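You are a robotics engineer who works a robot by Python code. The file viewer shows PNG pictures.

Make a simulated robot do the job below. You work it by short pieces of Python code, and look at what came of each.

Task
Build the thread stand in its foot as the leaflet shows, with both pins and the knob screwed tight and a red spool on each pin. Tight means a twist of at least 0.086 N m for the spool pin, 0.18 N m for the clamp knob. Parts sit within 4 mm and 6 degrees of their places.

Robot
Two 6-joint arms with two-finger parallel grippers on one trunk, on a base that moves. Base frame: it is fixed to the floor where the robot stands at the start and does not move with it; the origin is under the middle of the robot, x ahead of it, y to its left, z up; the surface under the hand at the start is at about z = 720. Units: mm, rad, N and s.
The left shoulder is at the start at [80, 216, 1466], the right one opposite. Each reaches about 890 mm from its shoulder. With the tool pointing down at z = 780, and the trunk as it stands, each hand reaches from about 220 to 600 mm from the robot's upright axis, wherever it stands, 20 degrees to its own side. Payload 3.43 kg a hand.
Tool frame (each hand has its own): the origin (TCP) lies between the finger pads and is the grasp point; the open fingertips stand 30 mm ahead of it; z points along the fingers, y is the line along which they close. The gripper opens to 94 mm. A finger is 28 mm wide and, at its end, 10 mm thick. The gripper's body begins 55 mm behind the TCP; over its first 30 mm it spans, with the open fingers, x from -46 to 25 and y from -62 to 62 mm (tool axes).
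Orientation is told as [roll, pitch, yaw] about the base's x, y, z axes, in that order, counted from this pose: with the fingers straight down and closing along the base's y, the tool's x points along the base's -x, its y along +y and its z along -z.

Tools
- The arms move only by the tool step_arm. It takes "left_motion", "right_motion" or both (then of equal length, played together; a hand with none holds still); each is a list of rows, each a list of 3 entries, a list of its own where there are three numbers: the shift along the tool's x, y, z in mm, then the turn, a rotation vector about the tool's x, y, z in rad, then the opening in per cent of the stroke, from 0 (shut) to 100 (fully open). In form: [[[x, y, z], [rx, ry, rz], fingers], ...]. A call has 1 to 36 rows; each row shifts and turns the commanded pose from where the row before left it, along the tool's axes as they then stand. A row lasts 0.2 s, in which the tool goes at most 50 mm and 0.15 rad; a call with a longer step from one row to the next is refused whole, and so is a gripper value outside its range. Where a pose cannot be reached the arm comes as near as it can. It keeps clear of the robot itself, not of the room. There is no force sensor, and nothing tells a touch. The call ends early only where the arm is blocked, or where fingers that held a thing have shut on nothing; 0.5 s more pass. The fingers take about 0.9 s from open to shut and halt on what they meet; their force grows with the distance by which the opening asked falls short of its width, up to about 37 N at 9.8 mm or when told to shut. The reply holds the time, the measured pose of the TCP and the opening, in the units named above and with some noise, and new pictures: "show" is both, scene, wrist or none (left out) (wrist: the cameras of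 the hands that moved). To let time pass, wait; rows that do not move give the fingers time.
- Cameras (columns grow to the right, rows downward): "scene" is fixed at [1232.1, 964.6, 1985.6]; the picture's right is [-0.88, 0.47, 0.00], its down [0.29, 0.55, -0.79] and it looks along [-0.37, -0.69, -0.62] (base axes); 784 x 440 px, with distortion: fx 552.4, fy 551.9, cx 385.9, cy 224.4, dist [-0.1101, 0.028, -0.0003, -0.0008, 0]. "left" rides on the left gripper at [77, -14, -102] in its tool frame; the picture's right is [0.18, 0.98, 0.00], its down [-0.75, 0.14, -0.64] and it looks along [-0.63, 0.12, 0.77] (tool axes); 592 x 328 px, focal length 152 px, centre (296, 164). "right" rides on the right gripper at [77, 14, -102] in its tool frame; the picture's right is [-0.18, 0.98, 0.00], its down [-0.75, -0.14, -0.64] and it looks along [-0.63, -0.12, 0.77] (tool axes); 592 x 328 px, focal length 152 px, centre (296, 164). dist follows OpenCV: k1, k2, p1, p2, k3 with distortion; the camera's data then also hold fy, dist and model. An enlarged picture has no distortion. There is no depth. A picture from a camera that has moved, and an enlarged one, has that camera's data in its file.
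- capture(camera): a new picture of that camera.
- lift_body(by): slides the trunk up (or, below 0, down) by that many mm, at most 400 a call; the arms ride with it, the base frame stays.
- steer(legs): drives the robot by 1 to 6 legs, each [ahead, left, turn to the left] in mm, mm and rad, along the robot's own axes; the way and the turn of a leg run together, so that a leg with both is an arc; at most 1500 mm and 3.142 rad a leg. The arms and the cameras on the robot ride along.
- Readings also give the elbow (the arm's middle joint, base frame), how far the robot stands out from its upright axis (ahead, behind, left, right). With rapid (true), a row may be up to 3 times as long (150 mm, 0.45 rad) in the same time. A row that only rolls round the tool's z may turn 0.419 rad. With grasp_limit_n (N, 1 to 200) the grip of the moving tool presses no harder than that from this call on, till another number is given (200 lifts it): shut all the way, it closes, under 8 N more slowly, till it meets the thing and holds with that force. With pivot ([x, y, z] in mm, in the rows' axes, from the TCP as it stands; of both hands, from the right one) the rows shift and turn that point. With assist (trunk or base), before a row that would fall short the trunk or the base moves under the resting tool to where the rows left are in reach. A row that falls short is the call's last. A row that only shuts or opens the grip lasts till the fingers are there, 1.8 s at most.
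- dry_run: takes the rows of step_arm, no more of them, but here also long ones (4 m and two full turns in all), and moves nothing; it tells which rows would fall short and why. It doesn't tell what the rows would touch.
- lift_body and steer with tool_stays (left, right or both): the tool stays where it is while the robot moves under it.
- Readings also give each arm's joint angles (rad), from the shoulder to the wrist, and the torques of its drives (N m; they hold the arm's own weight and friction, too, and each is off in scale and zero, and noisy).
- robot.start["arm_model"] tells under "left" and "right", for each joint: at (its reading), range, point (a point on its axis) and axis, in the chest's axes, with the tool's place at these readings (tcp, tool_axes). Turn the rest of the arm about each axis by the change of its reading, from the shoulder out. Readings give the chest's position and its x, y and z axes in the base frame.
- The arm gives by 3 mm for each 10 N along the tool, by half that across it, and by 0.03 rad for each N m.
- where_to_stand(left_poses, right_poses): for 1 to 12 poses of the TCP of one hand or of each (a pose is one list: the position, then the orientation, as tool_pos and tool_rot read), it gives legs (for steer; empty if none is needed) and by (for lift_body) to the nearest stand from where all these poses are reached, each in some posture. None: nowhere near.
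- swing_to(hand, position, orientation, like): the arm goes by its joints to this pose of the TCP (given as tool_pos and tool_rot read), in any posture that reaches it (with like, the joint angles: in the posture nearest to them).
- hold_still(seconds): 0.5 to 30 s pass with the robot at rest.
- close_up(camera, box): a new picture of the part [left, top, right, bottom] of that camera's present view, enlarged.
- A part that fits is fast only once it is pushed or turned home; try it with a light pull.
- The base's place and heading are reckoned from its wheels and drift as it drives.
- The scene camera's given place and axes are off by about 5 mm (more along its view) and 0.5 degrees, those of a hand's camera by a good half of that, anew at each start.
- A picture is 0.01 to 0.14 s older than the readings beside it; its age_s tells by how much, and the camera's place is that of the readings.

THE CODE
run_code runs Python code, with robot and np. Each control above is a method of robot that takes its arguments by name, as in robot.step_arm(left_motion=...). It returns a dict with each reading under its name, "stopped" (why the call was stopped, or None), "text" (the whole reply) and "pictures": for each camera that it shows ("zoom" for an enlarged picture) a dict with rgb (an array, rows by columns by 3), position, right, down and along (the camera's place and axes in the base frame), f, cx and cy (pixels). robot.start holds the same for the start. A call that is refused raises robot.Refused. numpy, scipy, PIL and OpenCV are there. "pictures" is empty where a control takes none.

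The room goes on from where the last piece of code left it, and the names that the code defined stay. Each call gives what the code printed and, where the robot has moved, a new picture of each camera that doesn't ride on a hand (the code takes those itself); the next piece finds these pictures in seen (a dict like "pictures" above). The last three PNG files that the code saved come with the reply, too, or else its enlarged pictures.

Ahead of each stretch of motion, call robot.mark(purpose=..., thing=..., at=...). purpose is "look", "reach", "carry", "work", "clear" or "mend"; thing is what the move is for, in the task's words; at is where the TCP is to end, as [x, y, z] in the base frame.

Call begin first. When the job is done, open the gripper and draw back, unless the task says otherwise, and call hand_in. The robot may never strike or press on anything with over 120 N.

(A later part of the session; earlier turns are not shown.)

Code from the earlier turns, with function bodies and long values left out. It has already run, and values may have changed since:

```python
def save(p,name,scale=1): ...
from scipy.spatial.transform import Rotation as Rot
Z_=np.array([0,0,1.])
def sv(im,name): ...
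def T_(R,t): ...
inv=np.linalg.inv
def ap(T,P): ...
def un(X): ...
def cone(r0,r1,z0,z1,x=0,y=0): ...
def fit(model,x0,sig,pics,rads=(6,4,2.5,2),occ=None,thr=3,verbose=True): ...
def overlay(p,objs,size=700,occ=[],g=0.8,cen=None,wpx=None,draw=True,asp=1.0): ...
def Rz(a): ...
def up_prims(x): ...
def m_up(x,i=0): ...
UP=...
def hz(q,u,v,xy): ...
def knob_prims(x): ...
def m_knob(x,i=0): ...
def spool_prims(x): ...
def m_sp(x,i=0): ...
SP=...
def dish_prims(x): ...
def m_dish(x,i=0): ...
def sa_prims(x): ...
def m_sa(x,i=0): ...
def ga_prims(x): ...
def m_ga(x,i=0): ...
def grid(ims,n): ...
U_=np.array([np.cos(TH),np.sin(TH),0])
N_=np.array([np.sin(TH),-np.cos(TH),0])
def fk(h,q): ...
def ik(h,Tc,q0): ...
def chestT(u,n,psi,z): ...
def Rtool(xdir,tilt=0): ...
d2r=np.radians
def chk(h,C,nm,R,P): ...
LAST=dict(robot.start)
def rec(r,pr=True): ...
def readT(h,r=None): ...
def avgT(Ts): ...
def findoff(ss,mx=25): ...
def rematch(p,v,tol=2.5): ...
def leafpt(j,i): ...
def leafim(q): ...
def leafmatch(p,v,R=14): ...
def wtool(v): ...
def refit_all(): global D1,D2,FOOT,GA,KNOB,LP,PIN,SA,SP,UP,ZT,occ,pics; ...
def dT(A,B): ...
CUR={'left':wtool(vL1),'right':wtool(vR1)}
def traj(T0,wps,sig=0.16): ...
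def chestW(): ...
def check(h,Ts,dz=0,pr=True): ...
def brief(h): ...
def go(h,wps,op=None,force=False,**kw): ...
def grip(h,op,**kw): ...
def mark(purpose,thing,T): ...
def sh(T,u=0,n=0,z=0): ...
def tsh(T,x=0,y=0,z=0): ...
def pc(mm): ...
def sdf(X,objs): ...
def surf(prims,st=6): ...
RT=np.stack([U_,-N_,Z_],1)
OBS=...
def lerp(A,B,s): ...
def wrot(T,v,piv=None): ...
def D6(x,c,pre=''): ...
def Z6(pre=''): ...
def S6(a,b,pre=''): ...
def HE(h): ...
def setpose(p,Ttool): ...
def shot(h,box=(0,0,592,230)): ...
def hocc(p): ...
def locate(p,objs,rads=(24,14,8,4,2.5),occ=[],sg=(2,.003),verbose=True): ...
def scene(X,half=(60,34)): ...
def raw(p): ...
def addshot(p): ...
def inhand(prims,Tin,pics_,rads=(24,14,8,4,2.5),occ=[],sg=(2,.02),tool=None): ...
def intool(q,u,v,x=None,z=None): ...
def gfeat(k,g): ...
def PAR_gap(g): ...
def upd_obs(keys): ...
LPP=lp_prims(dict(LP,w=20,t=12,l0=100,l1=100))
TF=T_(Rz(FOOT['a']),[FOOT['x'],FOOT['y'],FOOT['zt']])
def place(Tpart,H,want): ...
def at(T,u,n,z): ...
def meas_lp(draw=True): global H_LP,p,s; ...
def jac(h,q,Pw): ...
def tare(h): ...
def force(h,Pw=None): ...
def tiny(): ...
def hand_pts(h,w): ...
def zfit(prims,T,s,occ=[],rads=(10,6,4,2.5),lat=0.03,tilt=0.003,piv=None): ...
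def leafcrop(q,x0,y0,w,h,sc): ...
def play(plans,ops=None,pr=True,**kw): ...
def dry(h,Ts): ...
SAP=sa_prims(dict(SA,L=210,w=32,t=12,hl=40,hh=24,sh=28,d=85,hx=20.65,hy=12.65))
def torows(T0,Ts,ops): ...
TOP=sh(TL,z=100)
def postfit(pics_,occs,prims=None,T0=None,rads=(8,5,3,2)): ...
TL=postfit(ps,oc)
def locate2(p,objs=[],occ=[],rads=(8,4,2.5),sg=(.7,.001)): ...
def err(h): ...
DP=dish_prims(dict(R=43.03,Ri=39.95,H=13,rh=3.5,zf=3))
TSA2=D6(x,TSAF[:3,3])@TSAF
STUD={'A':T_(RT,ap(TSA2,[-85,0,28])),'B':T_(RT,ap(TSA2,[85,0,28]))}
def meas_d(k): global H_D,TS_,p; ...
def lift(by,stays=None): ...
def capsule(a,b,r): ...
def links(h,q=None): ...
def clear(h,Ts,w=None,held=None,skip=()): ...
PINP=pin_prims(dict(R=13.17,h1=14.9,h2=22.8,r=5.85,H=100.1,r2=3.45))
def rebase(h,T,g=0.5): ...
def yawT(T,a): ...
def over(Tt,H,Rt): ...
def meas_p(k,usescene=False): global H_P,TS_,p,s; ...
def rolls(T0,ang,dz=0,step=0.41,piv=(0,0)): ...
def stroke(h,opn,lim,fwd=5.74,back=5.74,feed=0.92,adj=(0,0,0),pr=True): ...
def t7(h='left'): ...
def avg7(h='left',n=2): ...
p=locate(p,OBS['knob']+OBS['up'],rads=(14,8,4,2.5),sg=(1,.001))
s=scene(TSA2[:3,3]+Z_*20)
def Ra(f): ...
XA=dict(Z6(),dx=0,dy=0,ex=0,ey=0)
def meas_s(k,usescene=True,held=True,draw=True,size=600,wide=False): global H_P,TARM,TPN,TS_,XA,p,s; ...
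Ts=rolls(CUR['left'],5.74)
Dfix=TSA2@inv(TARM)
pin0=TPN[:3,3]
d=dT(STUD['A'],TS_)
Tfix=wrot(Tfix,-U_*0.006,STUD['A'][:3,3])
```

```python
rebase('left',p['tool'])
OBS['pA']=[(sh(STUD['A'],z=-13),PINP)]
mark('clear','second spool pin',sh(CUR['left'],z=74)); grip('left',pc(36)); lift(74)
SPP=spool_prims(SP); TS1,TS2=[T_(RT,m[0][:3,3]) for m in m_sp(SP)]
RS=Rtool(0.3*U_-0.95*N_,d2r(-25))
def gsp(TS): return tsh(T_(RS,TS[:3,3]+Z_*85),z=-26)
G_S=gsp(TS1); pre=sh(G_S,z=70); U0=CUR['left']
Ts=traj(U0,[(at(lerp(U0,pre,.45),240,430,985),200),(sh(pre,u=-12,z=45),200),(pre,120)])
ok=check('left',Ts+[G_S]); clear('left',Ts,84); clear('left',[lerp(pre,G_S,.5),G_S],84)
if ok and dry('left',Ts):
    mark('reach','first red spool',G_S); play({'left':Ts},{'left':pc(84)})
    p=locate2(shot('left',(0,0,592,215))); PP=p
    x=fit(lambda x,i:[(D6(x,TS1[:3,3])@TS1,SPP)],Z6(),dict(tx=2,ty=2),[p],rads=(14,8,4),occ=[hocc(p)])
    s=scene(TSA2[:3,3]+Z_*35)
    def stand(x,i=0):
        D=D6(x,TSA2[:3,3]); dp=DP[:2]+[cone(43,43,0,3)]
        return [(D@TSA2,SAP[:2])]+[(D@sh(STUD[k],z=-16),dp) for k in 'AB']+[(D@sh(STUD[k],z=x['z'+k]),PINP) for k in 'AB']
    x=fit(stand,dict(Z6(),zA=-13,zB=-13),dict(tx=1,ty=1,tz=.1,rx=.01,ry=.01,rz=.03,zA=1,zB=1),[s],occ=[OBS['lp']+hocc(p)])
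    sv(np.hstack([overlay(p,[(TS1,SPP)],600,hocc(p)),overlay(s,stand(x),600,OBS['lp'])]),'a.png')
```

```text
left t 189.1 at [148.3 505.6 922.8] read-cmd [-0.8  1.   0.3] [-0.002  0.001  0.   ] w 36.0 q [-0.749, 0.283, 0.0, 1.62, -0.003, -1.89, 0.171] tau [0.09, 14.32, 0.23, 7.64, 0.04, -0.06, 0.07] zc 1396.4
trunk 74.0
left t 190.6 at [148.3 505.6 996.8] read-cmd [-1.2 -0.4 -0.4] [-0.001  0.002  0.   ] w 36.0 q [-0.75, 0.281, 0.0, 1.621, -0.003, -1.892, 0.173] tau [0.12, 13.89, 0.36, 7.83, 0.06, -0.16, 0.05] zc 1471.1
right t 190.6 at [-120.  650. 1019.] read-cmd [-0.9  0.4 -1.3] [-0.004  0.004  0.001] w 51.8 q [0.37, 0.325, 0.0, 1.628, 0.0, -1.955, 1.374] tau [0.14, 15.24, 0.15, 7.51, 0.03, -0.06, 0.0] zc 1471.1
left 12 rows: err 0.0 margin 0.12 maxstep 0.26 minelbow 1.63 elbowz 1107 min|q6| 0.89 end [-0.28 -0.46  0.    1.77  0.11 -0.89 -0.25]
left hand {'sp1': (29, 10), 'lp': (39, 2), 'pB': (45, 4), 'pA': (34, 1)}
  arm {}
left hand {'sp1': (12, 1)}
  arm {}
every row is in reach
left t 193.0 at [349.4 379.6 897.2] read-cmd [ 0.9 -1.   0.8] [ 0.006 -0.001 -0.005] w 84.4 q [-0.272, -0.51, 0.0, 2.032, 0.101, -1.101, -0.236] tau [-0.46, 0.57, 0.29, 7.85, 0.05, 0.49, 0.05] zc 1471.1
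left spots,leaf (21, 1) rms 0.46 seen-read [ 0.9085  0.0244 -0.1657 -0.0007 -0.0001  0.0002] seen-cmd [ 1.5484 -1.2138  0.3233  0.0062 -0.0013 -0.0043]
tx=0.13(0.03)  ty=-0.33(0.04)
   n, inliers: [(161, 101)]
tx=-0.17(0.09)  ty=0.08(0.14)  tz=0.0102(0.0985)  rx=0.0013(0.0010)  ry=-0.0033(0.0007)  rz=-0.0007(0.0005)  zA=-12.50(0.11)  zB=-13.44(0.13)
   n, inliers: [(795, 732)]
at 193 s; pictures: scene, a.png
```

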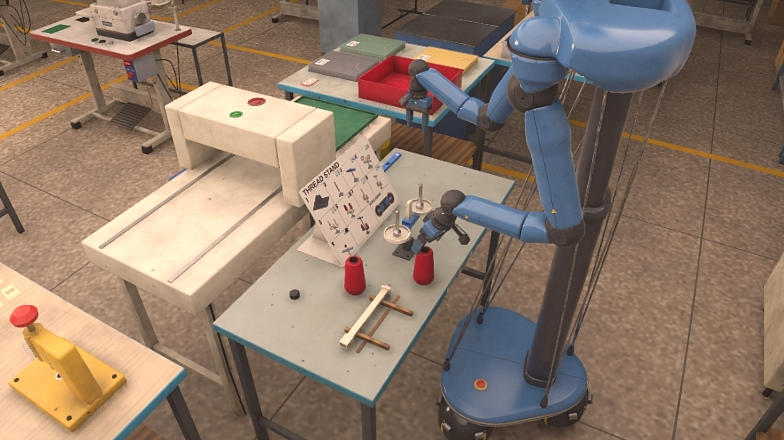

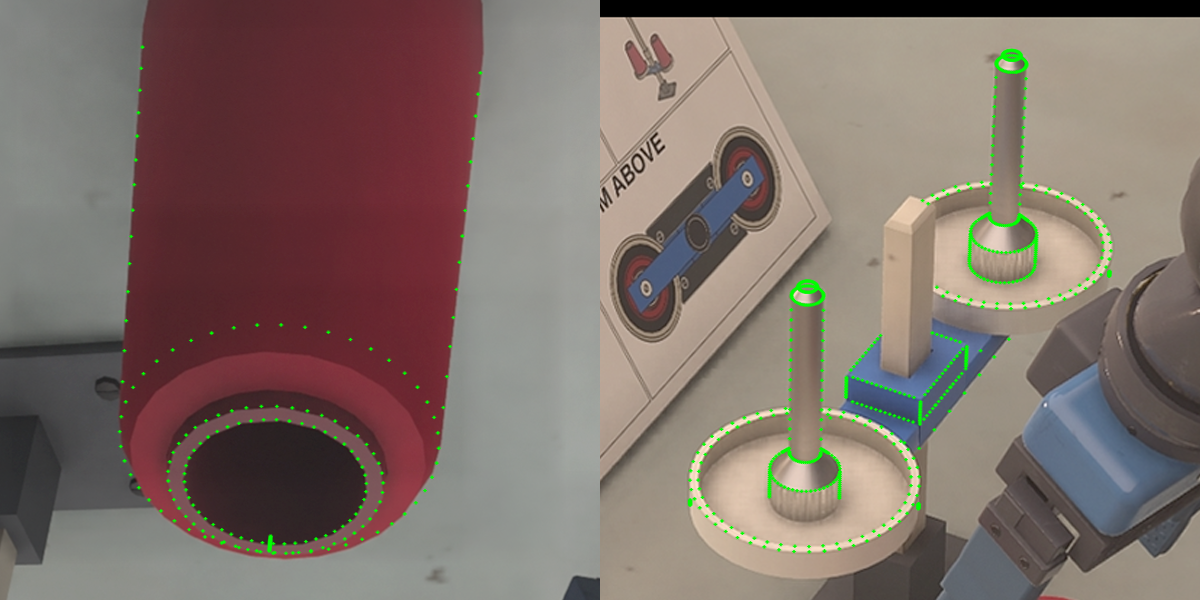

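```python
rebase('left',PP['tool'])
go('left',[(G_S,100)]); grip('left',0,grasp_limit_n=25)
p=locate2(shot('left',(0,0,592,215))); s=scene(TS1[:3,3]+Z_*60)
SPF=[SPP[0]]+SPP[3:]
H_S=inhand(SPF,inv(p['tool'])@TS1,[p,s],rads=(10,6,4,2.5),sg=(1,.01)); print(H_S)
rebase('left',p['tool']); del OBS['sp1']; U0=CUR['left']
PRE=sh(STUD['A'],z=-13+100+8)@inv(H_S)
Ts=traj(U0,[(sh(U0,z=60),130),(sh(U0,z=235,u=-25,n=8),220),(sh(PRE,u=70,n=-45,z=18),200),(sh(PRE,z=14),160),(PRE,50)])
ok=check('left',Ts); clear('left',Ts,58,(H_S,SPP)); ok=dry('left',Ts) and ok
sv(np.hstack([overlay(q,[(p['tool']@H_S,SPF)],500,hocc(p)) for q in(p,s)]),'a.png')
```

```text
left t 194.5 at [349.4 379.6 827.2] read-cmd [-0.7  1.4 -0.4] [-0.003  0.003 -0.005] w 84.4 q [-0.29, -0.456, 0.0, 1.77, 0.101, -0.887, -0.241] tau [-0.52, 1.34, -0.02, 7.93, -0.04, 0.61, 0.07] zc 1471.1
left t 196.5 at [349.4 379.6 827.2] read-cmd [-0.8  1.9 -0.4] [-0.001  0.005  0.002] w 54.4 q [-0.293, -0.454, 0.0, 1.768, 0.096, -0.887, -0.229] tau [-0.17, 0.49, 0.25, 7.31, -0.01, 0.37, 0.02] zc 1471.1
left spots,leaf (17, 0) rms 0.45 seen-read [-0.0261 -0.6083  0.0113 -0.     -0.0004  0.0003] seen-cmd [-0.7337  0.7299 -0.8808  0.0002  0.0029  0.0019]
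tx=-0.33(0.12)  ty=0.13(0.15)  tz=0.17(0.08)  rx=-0.0008(0.0018)  ry=-0.0021(0.0012)  rz=-0.0003(0.0099)
   n, inliers: [(65, 61), (66, 66)]
in-hand change (part axes) [-0.06  0.1   0.18] [-0.0018 -0.0014 -0.0003]
[[  0.2717   0.8657  -0.4205  36.2653]
 [  0.9542  -0.2991   0.0008   0.0918]
 [ -0.125   -0.4015  -0.9073 101.6916]
 [  0.       0.       0.       1.    ]]
left 16 rows: err 0.0 margin 0.10 maxstep 0.15 minelbow 1.78 elbowz 1107 min|q6| 0.89 end [-0.82  0.08  0.    2.03 -0.14 -1.7   0.3 ]
left hand {}
  held {'table': (7, 0), 'lp': (52, 10), 'dB': (35, 4), 'pB': (58, 8), 'pA': (28, 15)}
  arm {}
every row is in reach
at 197 s; pictures: scene, a.png
```

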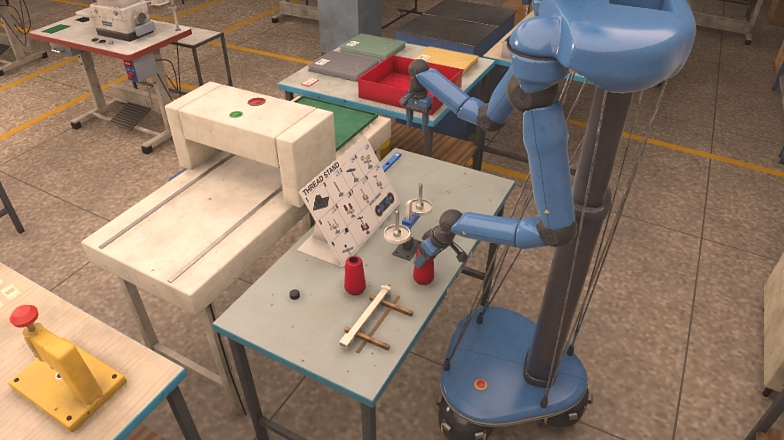

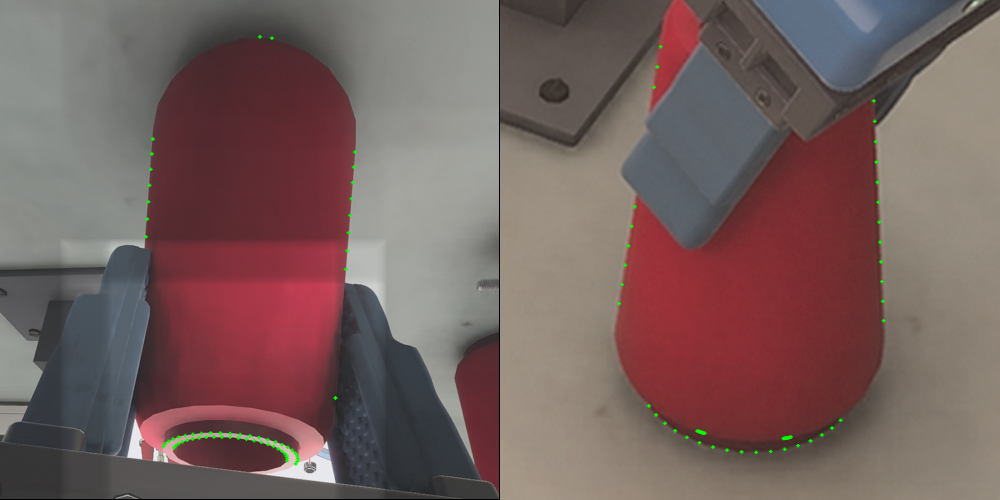

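```python
mark('carry','first red spool',sh(PRE,z=-108)); play({'left':Ts})
def meas_sp(TPin,size=550):
    global p,s,H_S,TSP
    p=locate2(shot('left',(0,0,592,215))); s=scene(ap(p['tool']@H_S,[0,0,20]))
    H_S=inhand(SPF,H_S,[p,s],rads=(14,10,6,4,2.5),sg=(1,.02),occ=links('left')); TSP=p['tool']@H_S
    D=inv(TPin)@TSP; print('spool in pin frame (u,-n,z)',D[:3,3],'axis',D[:3,2],H_S[:3,3])
    sv(np.hstack([overlay(q,[(TSP,SPF),(TPin,PINP)],size,hocc(p)) for q in(p,s)]),'a.png')
TPA=sh(STUD['A'],z=-13); meas_sp(TPA)
```

```text
left t 200.0 at [ 152.1  494.7 1060.1] read-cmd [-1.  -0.7  0.6] [-0.002  0.003 -0.002] w 54.3 q [-0.824, 0.086, 0.0, 2.032, -0.148, -1.703, 0.297] tau [-0.08, 10.49, 0.29, 8.72, -0.22, 0.7, 0.05] zc 1471.1
left spots,leaf (10, 11) rms 0.46 seen-read [ 0.301   0.3473  0.4569 -0.0009 -0.0005  0.0011] seen-cmd [-0.1953 -0.1691  0.2292 -0.0022  0.0025 -0.0002]
tx=-0.13(0.20)  ty=0.18(0.15)  tz=0.10(0.08)  rx=-0.0030(0.0019)  ry=-0.0022(0.0012)  rz=-0.0003(0.0196)
   n, inliers: [(63, 57), (71, 66)]
in-hand change (part axes) [ 0.01 -0.18  0.13] [-0.0038 -0.0002 -0.0003]
spool in pin frame (u,-n,z) [  0.0817  -0.2473 108.3757] axis [-0.0027  0.006   1.    ] [ 36.0574   0.1594 101.643 ]
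at 200 s; pictures: scene, a.png
```

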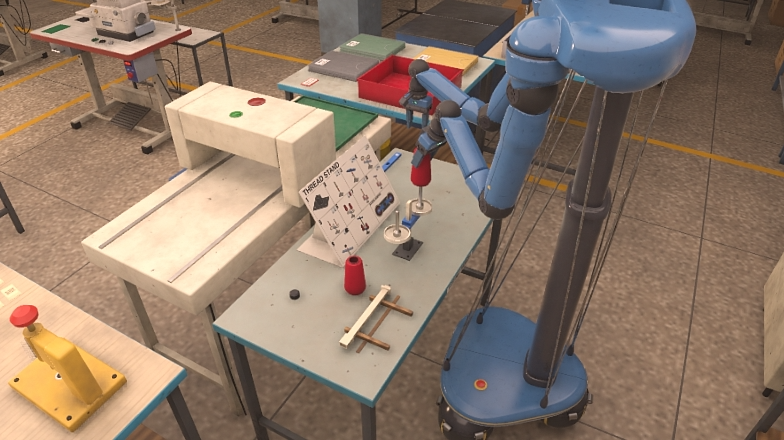

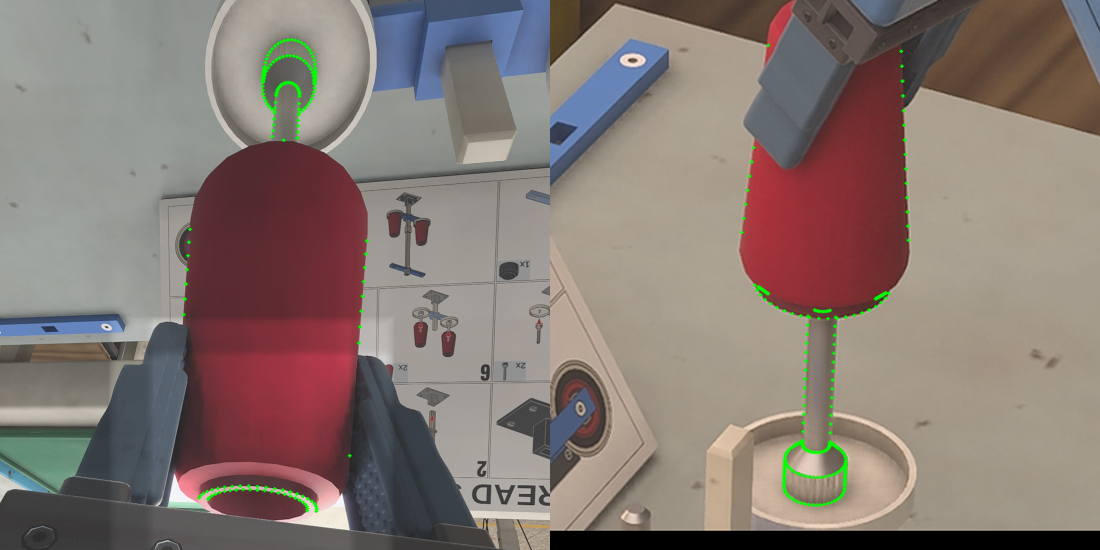

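```python
rebase('left',p['tool']); tare('left'); E=TPA@inv(H_S)
go('left',[(sh(E,z=14),90),(sh(E,z=-0.8),30)]); force('left'); meas_sp(TPA)
```

```text
left t 202.6 at [152.1 494.9 951.2] read-cmd [-1.2 -0.1  1.9] [-0.001 -0.002 -0.002] w 54.3 q [-0.819, 0.009, 0.0, 1.772, -0.141, -1.372, 0.342] tau [0.56, 8.91, 0.69, 8.24, -0.14, 0.31, -0.03] zc 1471.1
force by hand (u,n,z) [ 0.9 -0.8 -1.5]
left spots,leaf (11, 7) rms 0.90 seen-read [ 0.8512 -0.1482 -0.4924  0.0004  0.0002  0.0009] seen-cmd [-0.3446  0.0056  1.0146  0.0012 -0.0027 -0.0004]
tx=0.05(0.20)  ty=-0.09(0.17)  tz=-0.02(0.09)  rx=-0.0009(0.0019)  ry=-0.0011(0.0012)  rz=0.0001(0.0196)
   n, inliers: [(63, 56), (70, 61)]
in-hand change (part axes) [ 0.03 -0.25 -0.01] [-0.0013 -0.0004  0.0001]
spool in pin frame (u,-n,z) [-0.6065 -0.1224  0.204 ] axis [0.0023 0.0001 1.    ] [ 35.8554   0.262  101.7435]
at 203 s; pictures: scene, a.png
```

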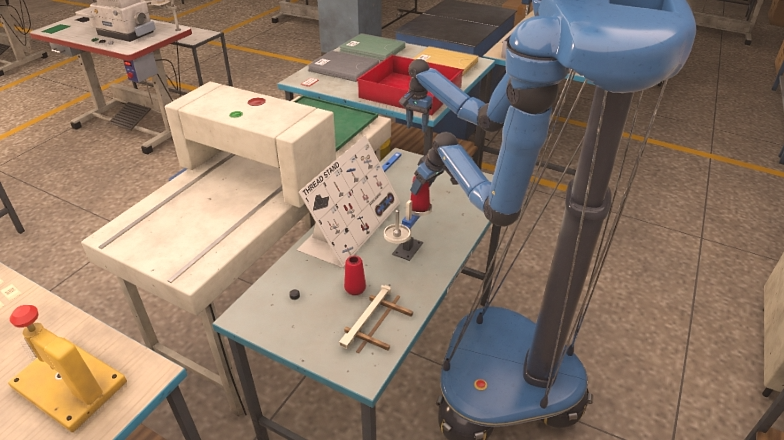

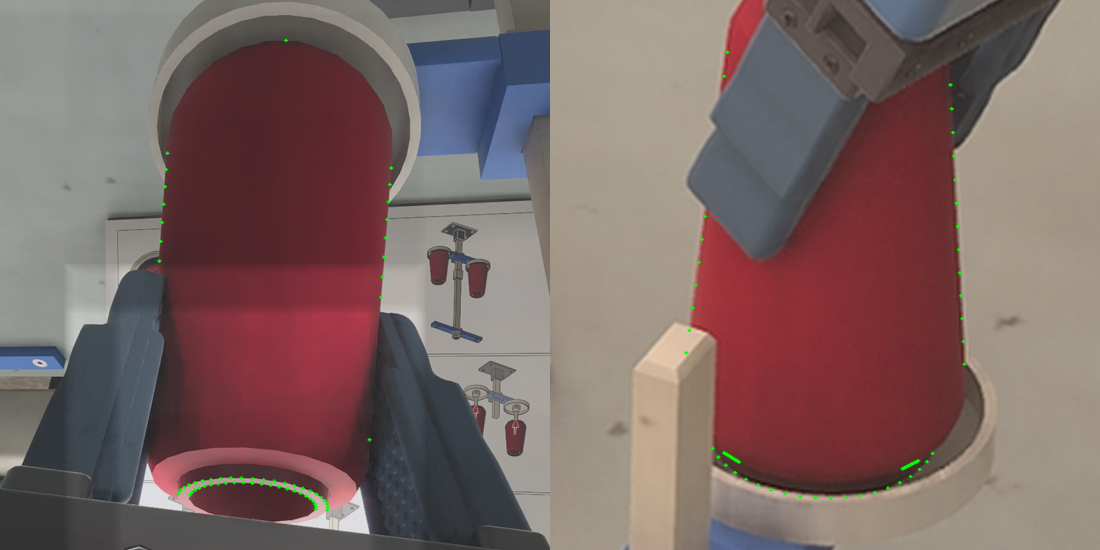

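```python
OBS['sA']=[(wrot(TPA,Rot.from_rotvec(np.cross(Z_,-U_)*0.04).as_rotvec(),TF[:3,3]+Z_*30),SPP)]
rebase('left',p['tool']); U0=CUR['left']; G_S=gsp(TS2); pre=sh(G_S,z=65)
Ts=traj(U0,[(sh(U0,z=68,u=3,n=-10),130),(at(U0,390,530,1020),220),(sh(pre,u=-8,z=40),220),(pre,120)])
ok=check('left',Ts+[G_S]); clear('left',Ts,84); clear('left',[lerp(pre,G_S,.5),G_S],84)
if ok and dry('left',Ts):
    mark('clear','first red spool',sh(U0,z=68)); grip('left',pc(84))
    mark('reach','second red spool',G_S); play({'left':Ts})
    p=locate2(shot('left',(0,0,592,215))); PP=p
    x=fit(lambda x,i:[(D6(x,TS2[:3,3])@TS2,SPF)],Z6(),dict(tx=2,ty=2),[p],rads=(14,8,4),occ=[hocc(p)])
    s=scene(TSA2[:3,3]+Z_*45); save(s,'a.png')
```

```text
left 17 rows: err 0.0 margin 0.42 maxstep 0.25 minelbow 1.30 elbowz 1107 min|q6| 1.04 end [ 0.19  0.07  0.    1.3   0.31 -1.04 -0.78]
left hand {'sp2': (25, 15), 'lp': (22, 0), 'pB': (44, 9), 'pA': (36, 0), 'sA': (8, 0)}
  arm {}
left hand {'sp2': (12, 1)}
  arm {}
every row is in reach
left t 204.0 at [151.8 494.9 952.2] read-cmd [-0.9  0.   0.6] [-0.001 -0.001 -0.002] w 84.2 q [-0.819, 0.01, 0.0, 1.77, -0.141, -1.372, 0.342] tau [0.12, 9.11, 0.29, 8.11, -0.06, 0.49, 0.08] zc 1471.1
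left t 207.7 at [496.7 553.7 892.2] read-cmd [-0.2  0.4  0.4] [-0.    -0.002 -0.001] w 84.2 q [0.188, 0.033, 0.0, 1.555, 0.283, -1.251, -0.71] tau [-0.54, 9.28, 0.41, 8.7, 0.26, 0.33, 0.07] zc 1471.1
left spots,leaf (8, 13) rms 0.53 seen-read [ 1.2262 -0.7465  0.709   0.0002  0.      0.0004] seen-cmd [ 1.3369 -0.0409  0.277   0.0007 -0.0025 -0.0009]
tx=0.03(0.03)  ty=-0.15(0.04)
   n, inliers: [(124, 89)]
at 208 s; pictures: scene, a.png
```

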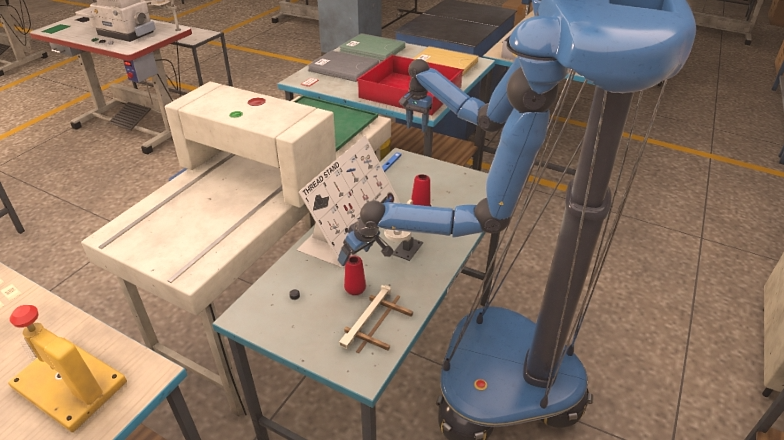

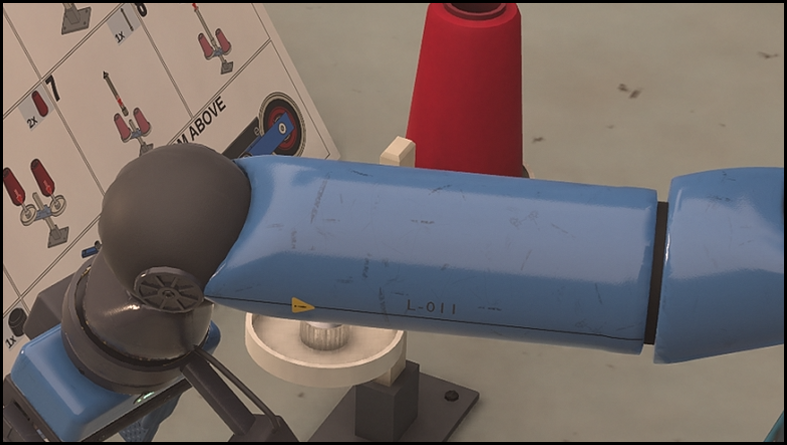

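```python
rebase('left',PP['tool'])
go('left',[(G_S,100)]); grip('left',0,grasp_limit_n=25)
p=locate2(shot('left',(0,0,592,215))); s=scene(TS2[:3,3]+Z_*60)
H_S=inhand(SPF,inv(p['tool'])@TS2,[p,s],rads=(10,6,4,2.5),sg=(1,.01))
rebase('left',p['tool']); del OBS['sp2']; U0=CUR['left']; TPB=sh(STUD['B'],z=-13)
PRE=sh(TPB,z=113,u=-4)@inv(H_S)
Ts=traj(U0,[(sh(U0,z=50),130),(sh(U0,z=235,u=-75,n=-25),220),(sh(PRE,u=8,z=16),180),(PRE,50)])
ok=check('left',Ts); clear('left',Ts,58,(H_S,SPP))
if ok and dry('left',Ts) and 50<LAST['left_gripper_width']<58:
    mark('carry','second red spool',sh(PRE,z=-113)); play({'left':Ts})
    meas_sp(TPB)
    def stand2(x,i=0):
        D=D6(x,TSA2[:3,3]); dp=DP[:2]+[cone(43,43,0,3)]
        return [(D@TSA2,SAP[:2])]+[(D@sh(STUD[k],z=-16),dp) for k in 'AB']+[(D@TPB,PINP),(D@sh(TPA,u=x['su'],n=x['sn']),SPF)]
    oc=OBS['lp']+hocc(p)+[(TSP,SPP)]
    xs=fit(stand2,dict(Z6(),su=0,sn=0,tx=-1.1,ty=-.7,tz=.6,rx=0.04*N_[0],ry=0.04*N_[1]),dict(tx=1,ty=1,tz=.5,rx=.03,ry=.03,rz=.03,su=2,sn=2),[p,s],rads=(20,12,8,6,4,2.5),occ=[oc,oc+links('left')])
    TPB2=stand2(xs)[3][0]; print('pin B',dT(TPB,TPB2),'top',dT(tsh(TPB,z=100),tsh(TPB2,z=100))[:3])
    sv(np.hstack([overlay(q,stand2(xs)+[(TSP,SPF)],650,oc) for q in(p,s)]),'a.png')
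```

```text
left t 209.1 at [496.7 553.7 827.2] read-cmd [-1.7 -0.6 -1.5] [-0.    -0.002 -0.001] w 84.2 q [0.183, 0.073, 0.0, 1.293, 0.309, -1.038, -0.777] tau [0.33, 9.98, 0.74, 8.14, 0.25, 0.38, 0.06] zc 1471.1
left t 211.0 at [496.7 553.7 827.2] read-cmd [-2.1  0.2 -0.2] [-0.005  0.    -0.003] w 55.1 q [0.183, 0.07, 0.0, 1.3, 0.309, -1.033, -0.777] tau [-0.43, 9.89, 0.9, 7.7, 0.32, 0.31, -0.03] zc 1471.1
left spots,leaf (9, 8) rms 0.81 seen-read [ 0.9758  0.0546  0.4159  0.0009 -0.0005  0.0027] seen-cmd [-0.7497  0.0261 -0.9754 -0.0036 -0.0002  0.0001]
tx=-0.89(0.14)  ty=0.57(0.20)  tz=0.39(0.10)  rx=-0.0057(0.0017)  ry=-0.0026(0.0012)  rz=-0.0007(0.0099)
   n, inliers: [(63, 59), (62, 62)]
in-hand change (part axes) [-0.54  0.3   0.46] [-0.0062  0.0009 -0.0007]
left 14 rows: err 0.0 margin 0.24 maxstep 0.15 minelbow 1.30 elbowz 1107 min|q6| 1.04 end [-0.34 -0.09  0.    2.24  0.06 -1.72 -0.11]
left hand {}
  held {'table': (7, 0), 'up': (50, 0), 'rack': (30, 0), 'lp': (58, 13), 'pB': (28, 13)}
  arm {}
every row is in reach
left t 214.0 at [ 318.3  494.8 1064.8] read-cmd [-0.4 -0.5  0.6] [ 0.003 -0.001  0.   ] w 55.1 q [-0.347, -0.087, 0.0, 2.244, 0.056, -1.73, -0.108] tau [0.14, 7.22, 0.29, 8.4, 0.17, 0.69, 0.0] zc 1471.1
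left spots,leaf (11, 12) rms 1.22 seen-read [ 0.3452  0.4973  0.1084  0.0004 -0.0001  0.0004] seen-cmd [ 0.5245 -0.0213  0.2811  0.0044 -0.0008  0.001 ]
tx=-0.18(0.20)  ty=0.34(0.16)  tz=0.16(0.08)  rx=-0.0007(0.0018)  ry=-0.0002(0.0011)  rz=-0.0004(0.0196)
   n, inliers: [(62, 57), (68, 67)]
in-hand change (part axes) [0.01 0.31 0.16] [-0.0007  0.0002 -0.0004]
spool in pin frame (u,-n,z) [ -3.5392   0.7982 113.4055] axis [ 0.001  -0.0037  1.    ] [ 36.2094  -0.0724 101.1808]
tx=-1.25(0.02)  ty=0.13(0.05)  tz=1.73(0.06)  rx=0.0394(0.0008)  ry=-0.0577(0.0005)  rz=-0.0024(0.0003)  su=-0.20(0.08)  sn=0.04(0.09)
   n, inliers: [(517, 384), (608, 562)]
pin B [-2.2298 -0.5704  7.6242  0.0013  0.0699 -0.0024] top [-9.2135 -0.4514  7.3799]
at 214 s; pictures: scene, a.png
```

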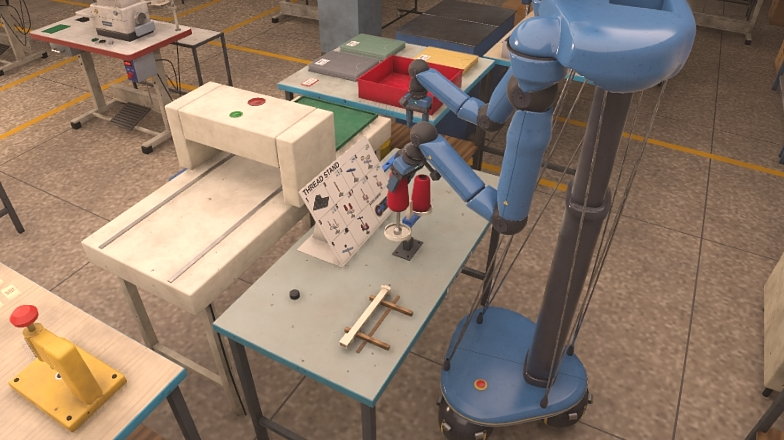

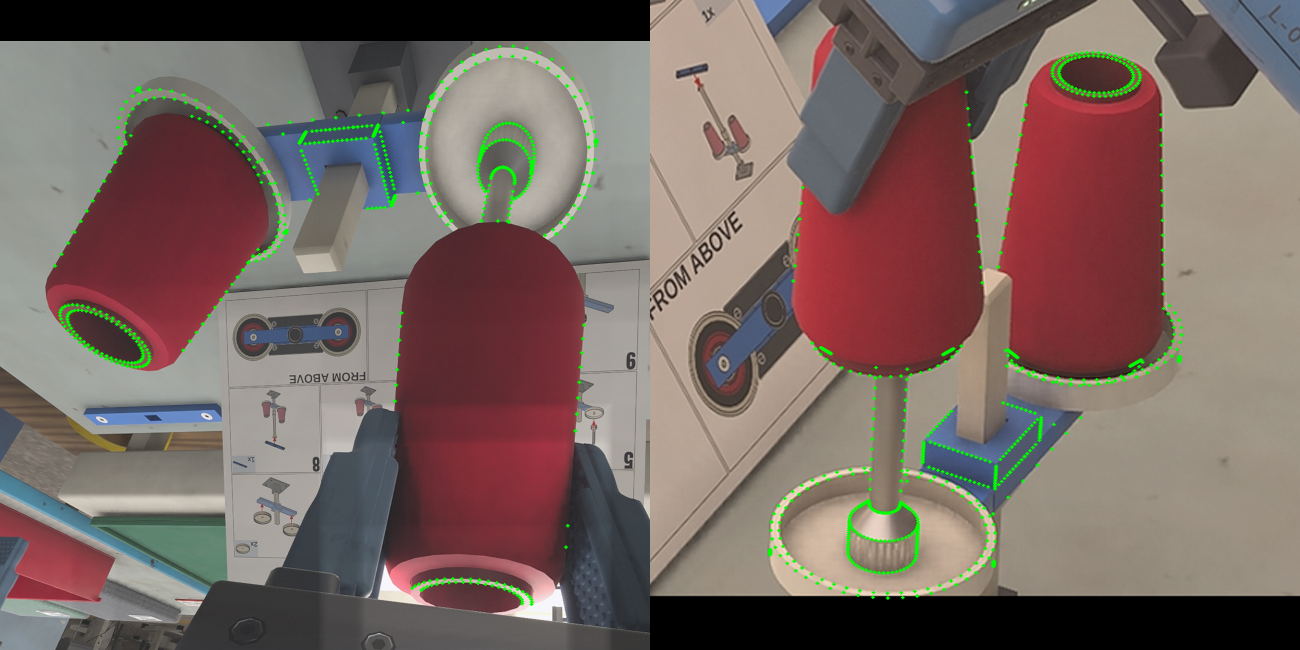

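```python
rebase('left',p['tool']); tare('left'); E=TPB@inv(H_S)
go('left',[(sh(E,u=-7,n=-.4,z=104),30),(sh(E,u=-3,n=-.5,z=28),90),(sh(E,u=-2.2,n=-.5,z=9),40),(sh(E,n=-.3,z=-0.5),15)]); force('left'); meas_sp(TPB)
def stand3(x,i=0):
    D=D6(x,TSA2[:3,3]); dp=DP[:2]+[cone(43,43,0,3)]
    return [(D@TSA2,SAP[:2])]+[(D@sh(STUD[k],z=-16),dp) for k in 'AB']+[(D@sh(TPA,u=x['au'],n=x['an'],z=x['az']),SPF),(D@sh(TPB,u=x['bu'],n=x['bn'],z=x['bz']),SPF)]
X3=dict(Z6(),au=0,an=0,az=0,bu=0,bn=0,bz=0); S3=dict(tx=1,ty=1,tz=.5,rx=.02,ry=.02,rz=.03,au=1,an=1,az=.5,bu=1,bn=1,bz=.5)
s=scene(TSA2[:3,3]+Z_*60,(60,45)); oc=OBS['lp']+hocc(p)
xs=fit(stand3,X3,S3,[p,s],rads=(20,12,8,6,4,2.5),occ=[oc,oc+links('left')])
sv(np.hstack([overlay(q,stand3(xs),650,oc) for q in(p,s)]),'a.png')
```

```text
left t 217.2 at [322.3 494.9 951.2] read-cmd [-0.5  0.5  1.5] [-0.     0.001  0.001] w 54.9 q [-0.335, -0.182, 0.0, 1.963, 0.058, -1.351, -0.14] tau [-0.11, 5.49, 0.69, 6.85, 0.24, 0.36, -0.02] zc 1471.2
force by hand (u,n,z) [-0.6  0.1 -4. ]
left spots,leaf (10, 5) rms 0.52 seen-read [ 0.0479  0.9116  0.669  -0.0007 -0.0007  0.0004] seen-cmd [-0.0419  0.4652  1.3981 -0.0012  0.0007  0.0021]
tx=0.12(0.20)  ty=-0.24(0.17)  tz=-0.20(0.09)  rx=0.0075(0.0020)  ry=0.0029(0.0013)  rz=0.0002(0.0196)
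   n, inliers: [(60, 54), (67, 62)]
in-hand change (part axes) [ 0.14  0.57 -0.27] [ 0.0079 -0.0016  0.0002]
spool in pin frame (u,-n,z) [0.1983 0.275  0.6334] axis [-0.0024 -0.0067  1.    ] [ 36.8571  -0.1074 101.182 ]
tx=0.46(0.02)  ty=-0.42(0.04)  tz=0.02(0.05)  rx=0.0072(0.0007)  ry=0.0026(0.0005)  rz=-0.0040(0.0003)  au=0.02(0.09)  an=0.09(0.08)  az=0.46(0.06)  bu=-0.00(0.06)  bn=-1.24(0.12)  bz=0.37(0.09)
   n, inliers: [(501, 387), (308, 263)]
at 217 s; pictures: scene, a.png
```

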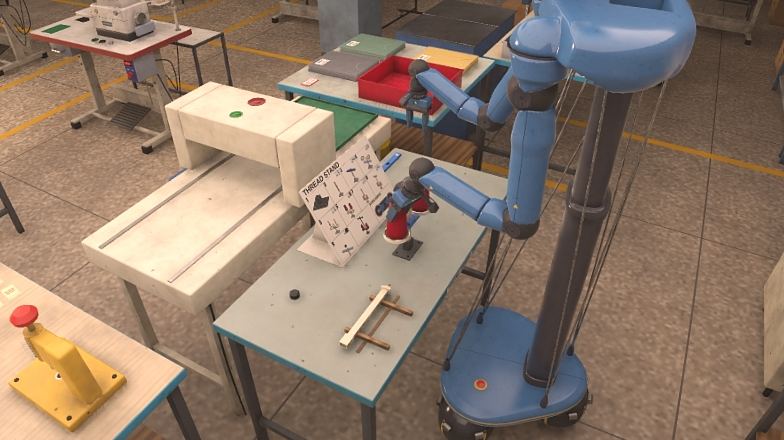

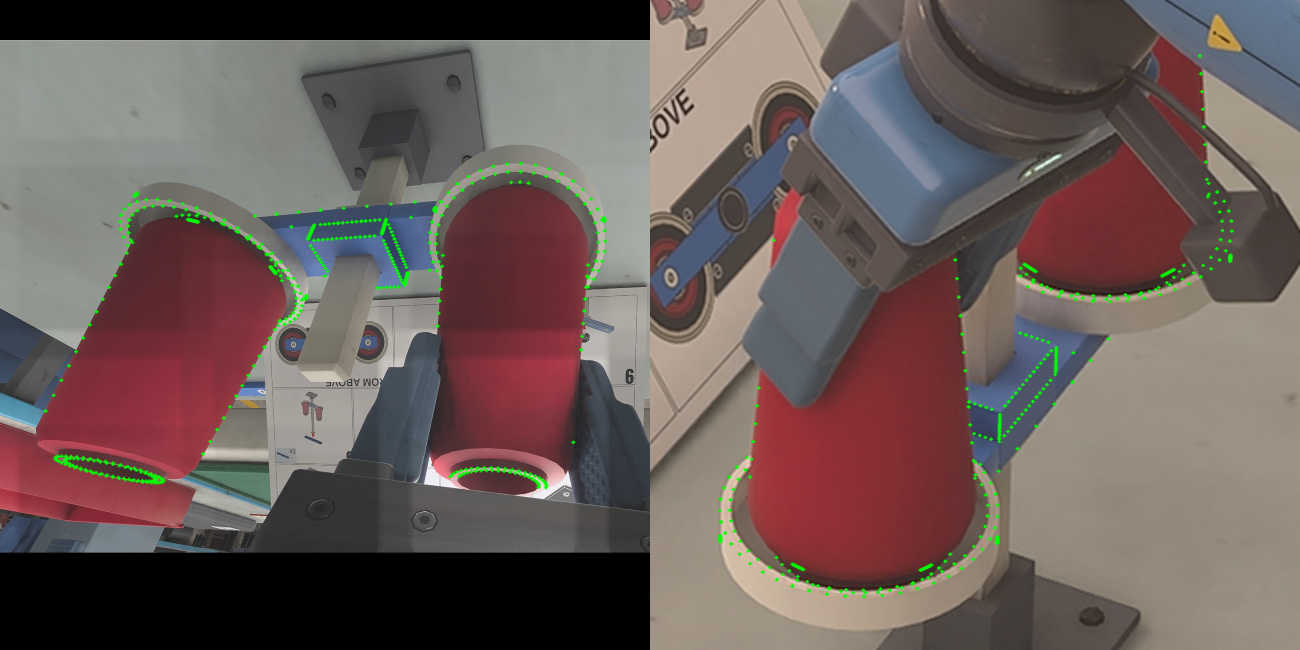

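```python
OBS['sA']=[(TPA,SPP)]; OBS['sB']=[(TPB,SPP)]
rebase('left',p['tool']); U0=sh(CUR['left'],z=-1); CUR['left']=U0
TUP=m_up(UP)[0][0]; UPP=up_prims(UP); print(UP)
G_U=tsh(T_(Rtool(-TUP[:3,2],d2r(30)),ap(TUP,[0,0,106])),z=-22.3); pre=tsh(G_U,z=-50)
Ts=traj(U0,[(sh(U0,z=68,u=3,n=-10),130),(at(lerp(U0,pre,.3),440,480,1015),220),(sh(pre,u=-15,z=60),220),(pre,120)])
ok=check('left',Ts+[G_U]); clear('left',Ts,84); clear('left',[lerp(pre,G_U,.5),G_U],48)
if ok and dry('left',Ts):
    mark('clear','second red spool',sh(U0,z=68)); grip('left',pc(84))
    mark('reach','upper post',G_U); play({'left':Ts},{'left':[pc(84)]*7+[pc(48)]},grasp_limit_n=200)
    p=shot('left',(0,0,592,215)); p=locate(p,OBS['up']+OBS['knob'],sg=(1,.001)); PP=p
    sv(overlay(p,OBS['up'],500,hocc(p)),'a.png')
```

```text
{'x': np.float64(861.1557524204079), 'y': np.float64(9.213167879882265), 'z': np.float64(740.4331846891027), 'a': np.float64(0.5803801169560833), 'sw': np.float64(26.69582795448084), 'st': np.float64(18.816968213504598), 'sl': np.float64(36.11290707381411), 'c0': np.float64(252.84335242780247), 'c1': np.float64(260.47930695193526), 'te': np.float64(273.2181811133355), 'se': np.float64(284.1759012943921)}
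left 20 rows: err 0.0 margin 0.19 maxstep 0.28 minelbow 0.93 elbowz 1107 min|q6| 0.99 end [ 0.15  0.15  0.    0.93 -0.6  -0.99 -1.58]
left hand {'table': (51, 18), 'up': (40, 18), 'lp': (23, 0), 'pB': (36, 0), 'sB': (12, 0)}
  arm {}
left hand {'table': (8, 1), 'up': (14, 1), 'rack': (18, 1)}
  arm {}
every row is in reach
left t 218.1 at [322.3 495.4 951.6] read-cmd [-2.2 -1.  -0.7] [0.    0.001 0.   ] w 83.8 q [-0.337, -0.182, 0.0, 1.96, 0.058, -1.347, -0.138] tau [-0.17, 6.37, 0.22, 8.4, 0.11, 0.44, 0.0] zc 1471.1
left t 222.2 at [583.  464.6 803. ] read-cmd [-0.6  0.6 -0.1] [-0.     0.002 -0.004] w 47.7 q [0.079, 0.054, 0.0, 1.211, -0.55, -1.178, -1.632] tau [0.37, 8.76, 0.84, 7.28, -0.45, -0.1, -0.04] zc 1471.1
tx=-0.64(0.07)  ty=-0.20(0.08)  tz=0.79(0.15)  rx=0.0012(0.0005)  ry=0.0000(0.0009)  rz=0.0014(0.0003)
   n, inliers: [(333, 273)]
left seen-read [ 0.642   0.1866 -0.7887 -0.001  -0.0006 -0.0014] seen-cmd [ 0.2775  0.9536 -1.1659 -0.0013  0.0006 -0.0045]
at 222 s; pictures: scene, a.png
```

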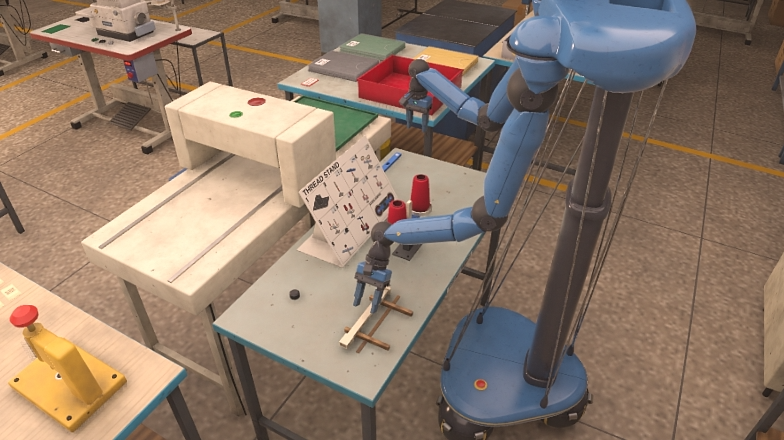

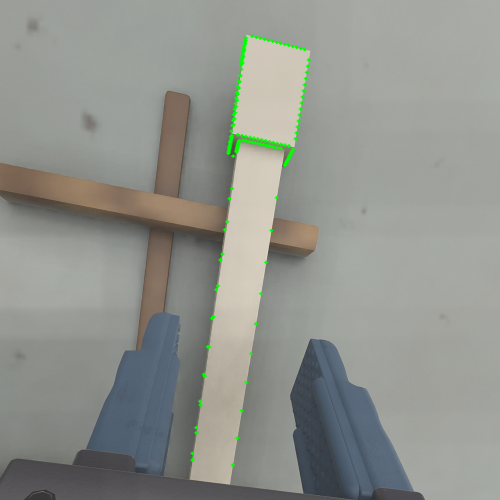

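```python
rebase('left',sh(PP['tool'],z=0.4))
go('left',[(G_U,100)]); grip('left',0)
p=locate2(shot('left',(0,0,592,215))); s=scene(ap(TUP,[0,0,100]))
H_U=inhand(UPP,inv(p['tool'])@TUP,[p,s],rads=(14,8,4,2.5),sg=(1,.005),occ=links('left')); print(H_U)
rebase('left',p['tool']); del OBS['up']; U0=CUR['left']
PRE=place(sh(TOP,z=9),H_U,-N_); print(un(PRE[:3,3]))
A=sh(U0,z=70,u=10)
Ts=traj(U0,[(A,130),(at(lerp(A,PRE,.45),545,490,1050),220),(at(lerp(A,PRE,.85),400,500,1122),220),(at(PRE,245,490,1122),200),(sh(PRE,z=45),150),(PRE,80)])
ok=check('left',Ts); clear('left',Ts,20,(H_U,UPP)); ok=dry('left',Ts) and ok
sv(np.hstack([overlay(q,[(p['tool']@H_U,UPP)],500,hocc(p)) for q in(p,s)]),'a.png')
```

```text
left t 223.5 at [608.  464.6 759.7] read-cmd [-1.1  0.   0.4] [ 0.001  0.002 -0.004] w 47.7 q [0.147, 0.145, 0.0, 0.944, -0.599, -0.998, -1.587] tau [0.38, 10.27, 0.68, 6.63, -0.51, 0.06, 0.07] zc 1471.1
left t 224.9 at [608.  464.6 759.7] read-cmd [-1.1  0.5  0.9] [-0.002 -0.    -0.   ] w 19.3 q [0.145, 0.148, 0.0, 0.941, -0.599, -1.002, -1.581] tau [0.0, 10.43, -0.03, 6.61, -0.24, 0.12, -0.01] zc 1471.1
left spots,leaf (10, 0) rms 0.44 seen-read [ 0.7607 -0.5523 -0.014   0.0005  0.0001  0.0003] seen-cmd [-0.105  -0.291   0.4422  0.0001  0.001   0.0008]
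tx=-0.06(0.04)  ty=0.09(0.05)  tz=-0.18(0.11)  rx=0.0008(0.0018)  ry=-0.0027(0.0013)  rz=0.0045(0.0004)
   n, inliers: [(150, 139), (274, 241)]
in-hand change (part axes) [-0.63  0.14 -0.05] [0.0027 0.0045 0.0008]
[[ 0.0036  0.4985 -0.8669 91.7084]
 [ 1.     -0.0009  0.0037 -0.2354]
 [ 0.0011 -0.8669 -0.4985 75.7278]
 [ 0.      0.      0.      1.    ]]
[ 233.9773  484.58   1050.95  ]
left 26 rows: err 0.0 margin 0.13 maxstep 0.26 minelbow 0.95 elbowz 1107 min|q6| 1.01 end [-0.9  -0.31  0.    2.12 -0.74 -1.03  0.85]
left hand {'table': (11, 0), 'rack': (20, 0)}
  held {'table': (12, 0), 'rack': (5, 0), 'lp': (12, 25), 'sA': (43, 25), 'sB': (33, 18)}
  arm {}
every row is in reach
at 225 s; pictures: scene, a.png
```

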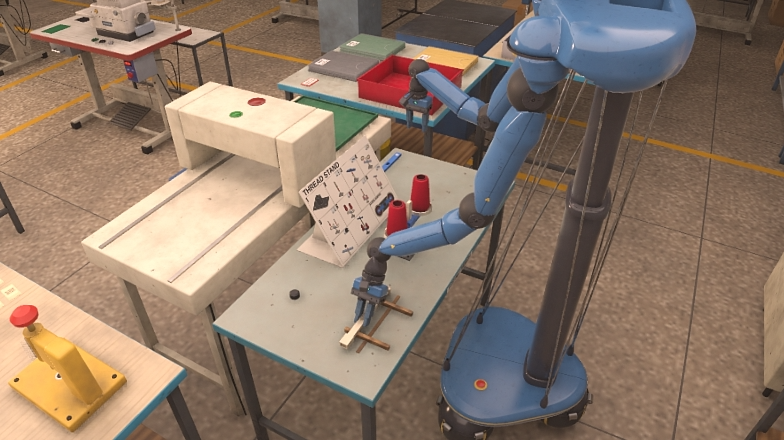

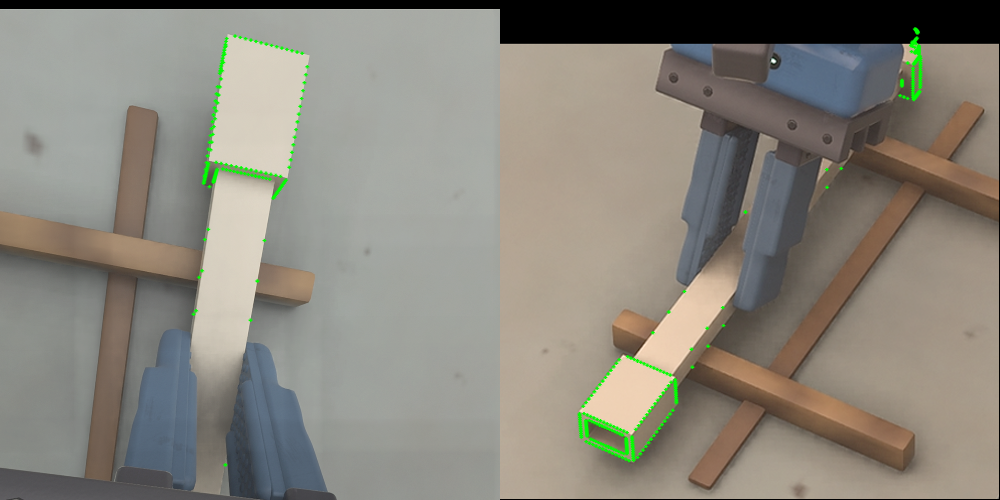

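```python
mark('carry','upper post',sh(PRE,z=-39)); play({'left':Ts})
XL=Z6()
def meas_u(size=700):
    global p,s,H_U,TU,TL,XL
    p=locate2(shot('left',(0,0,592,215))); s=scene(TOP[:3,3]+Z_*90,(60,85))
    ot=OBS['sA']+OBS['sB']+OBS['sa']+OBS['dA']+OBS['dB']+OBS['foot']
    H_U=inhand(UPP,H_U,[p,s],rads=(20,12,8,4,2.5),sg=(1,.02),occ=links('left')+ot); TU=p['tool']@H_U
    c=TF[:3,3]-Z_*19; oc=ot+[(TU,UPP)]+hocc(p)
    XL=fit(lambda x,i:[(D6(x,c)@sh(TF,z=60),LPP)],XL,dict(tx=.1,ty=.1,tz=.1,rx=.01,ry=.01,rz=.015),[p,s],rads=(12,8,5,3,2),occ=[oc,oc+links('left')]); TL=D6(XL,c)@sh(TF,z=60)
    print('lower top vs nominal',dT(TOP,tsh(TL,z=100))); print('socket vs lower top',dT(place(tsh(TL,z=100),np.eye(4),TU[:3,0]),TU),'upper axis',un(TU[:3,2]))
    o=[(TU,UPP),(TL,LPP)]
    sv(np.hstack([overlay(p,o,500,oc,cen=TU[:3,3]+Z_*15,wpx=350,asp=1.4),overlay(s,o,500,oc,cen=TU[:3,3],wpx=100,asp=1.4),overlay(s,o,500,oc,asp=1.4)]),'a.png')
meas_u()
```

```text
left t 230.7 at [ 234.   484.6 1051. ] read-cmd [-1.6  0.  -0.4] [ 0.001  0.002 -0.004] w 19.3 q [-0.902, -0.314, 0.0, 2.121, -0.738, -1.033, 0.848] tau [-0.14, 4.5, 0.23, 9.21, -0.77, 0.79, 0.09] zc 1471.1
left spots,leaf (3, 11) rms 0.63 seen-read [ 0.7932 -0.7312  1.206  -0.0007 -0.001   0.0007] seen-cmd [-0.4673 -0.6525 -0.348  -0.0003  0.0016 -0.0033]
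tx=-0.41(0.04)  ty=0.31(0.06)  tz=-0.03(0.04)  rx=-0.0002(0.0004)  ry=-0.0024(0.0004)  rz=0.0007(0.0020)
   n, inliers: [(144, 126), (513, 438)]
in-hand change (part axes) [ 0.06  0.31 -0.  ] [-0.0015 -0.0019  0.0007]
tx=0.0142(0.0946)  ty=-0.0340(0.0963)  tz=0.0750(0.0699)  rx=-0.0008(0.0007)  ry=0.0016(0.0007)  rz=-0.0022(0.0067)
   n, inliers: [(64, 38), (88, 83)]
lower top vs nominal [ 0.3181  0.0714  0.0747  0.0002 -0.0018 -0.0022]
socket vs lower top [-0.5998 -0.9921  8.5816 -0.002   0.0053 -0.0004] upper axis [-0.0035 -0.0019  1.    ]
at 231 s; pictures: scene, a.png
```

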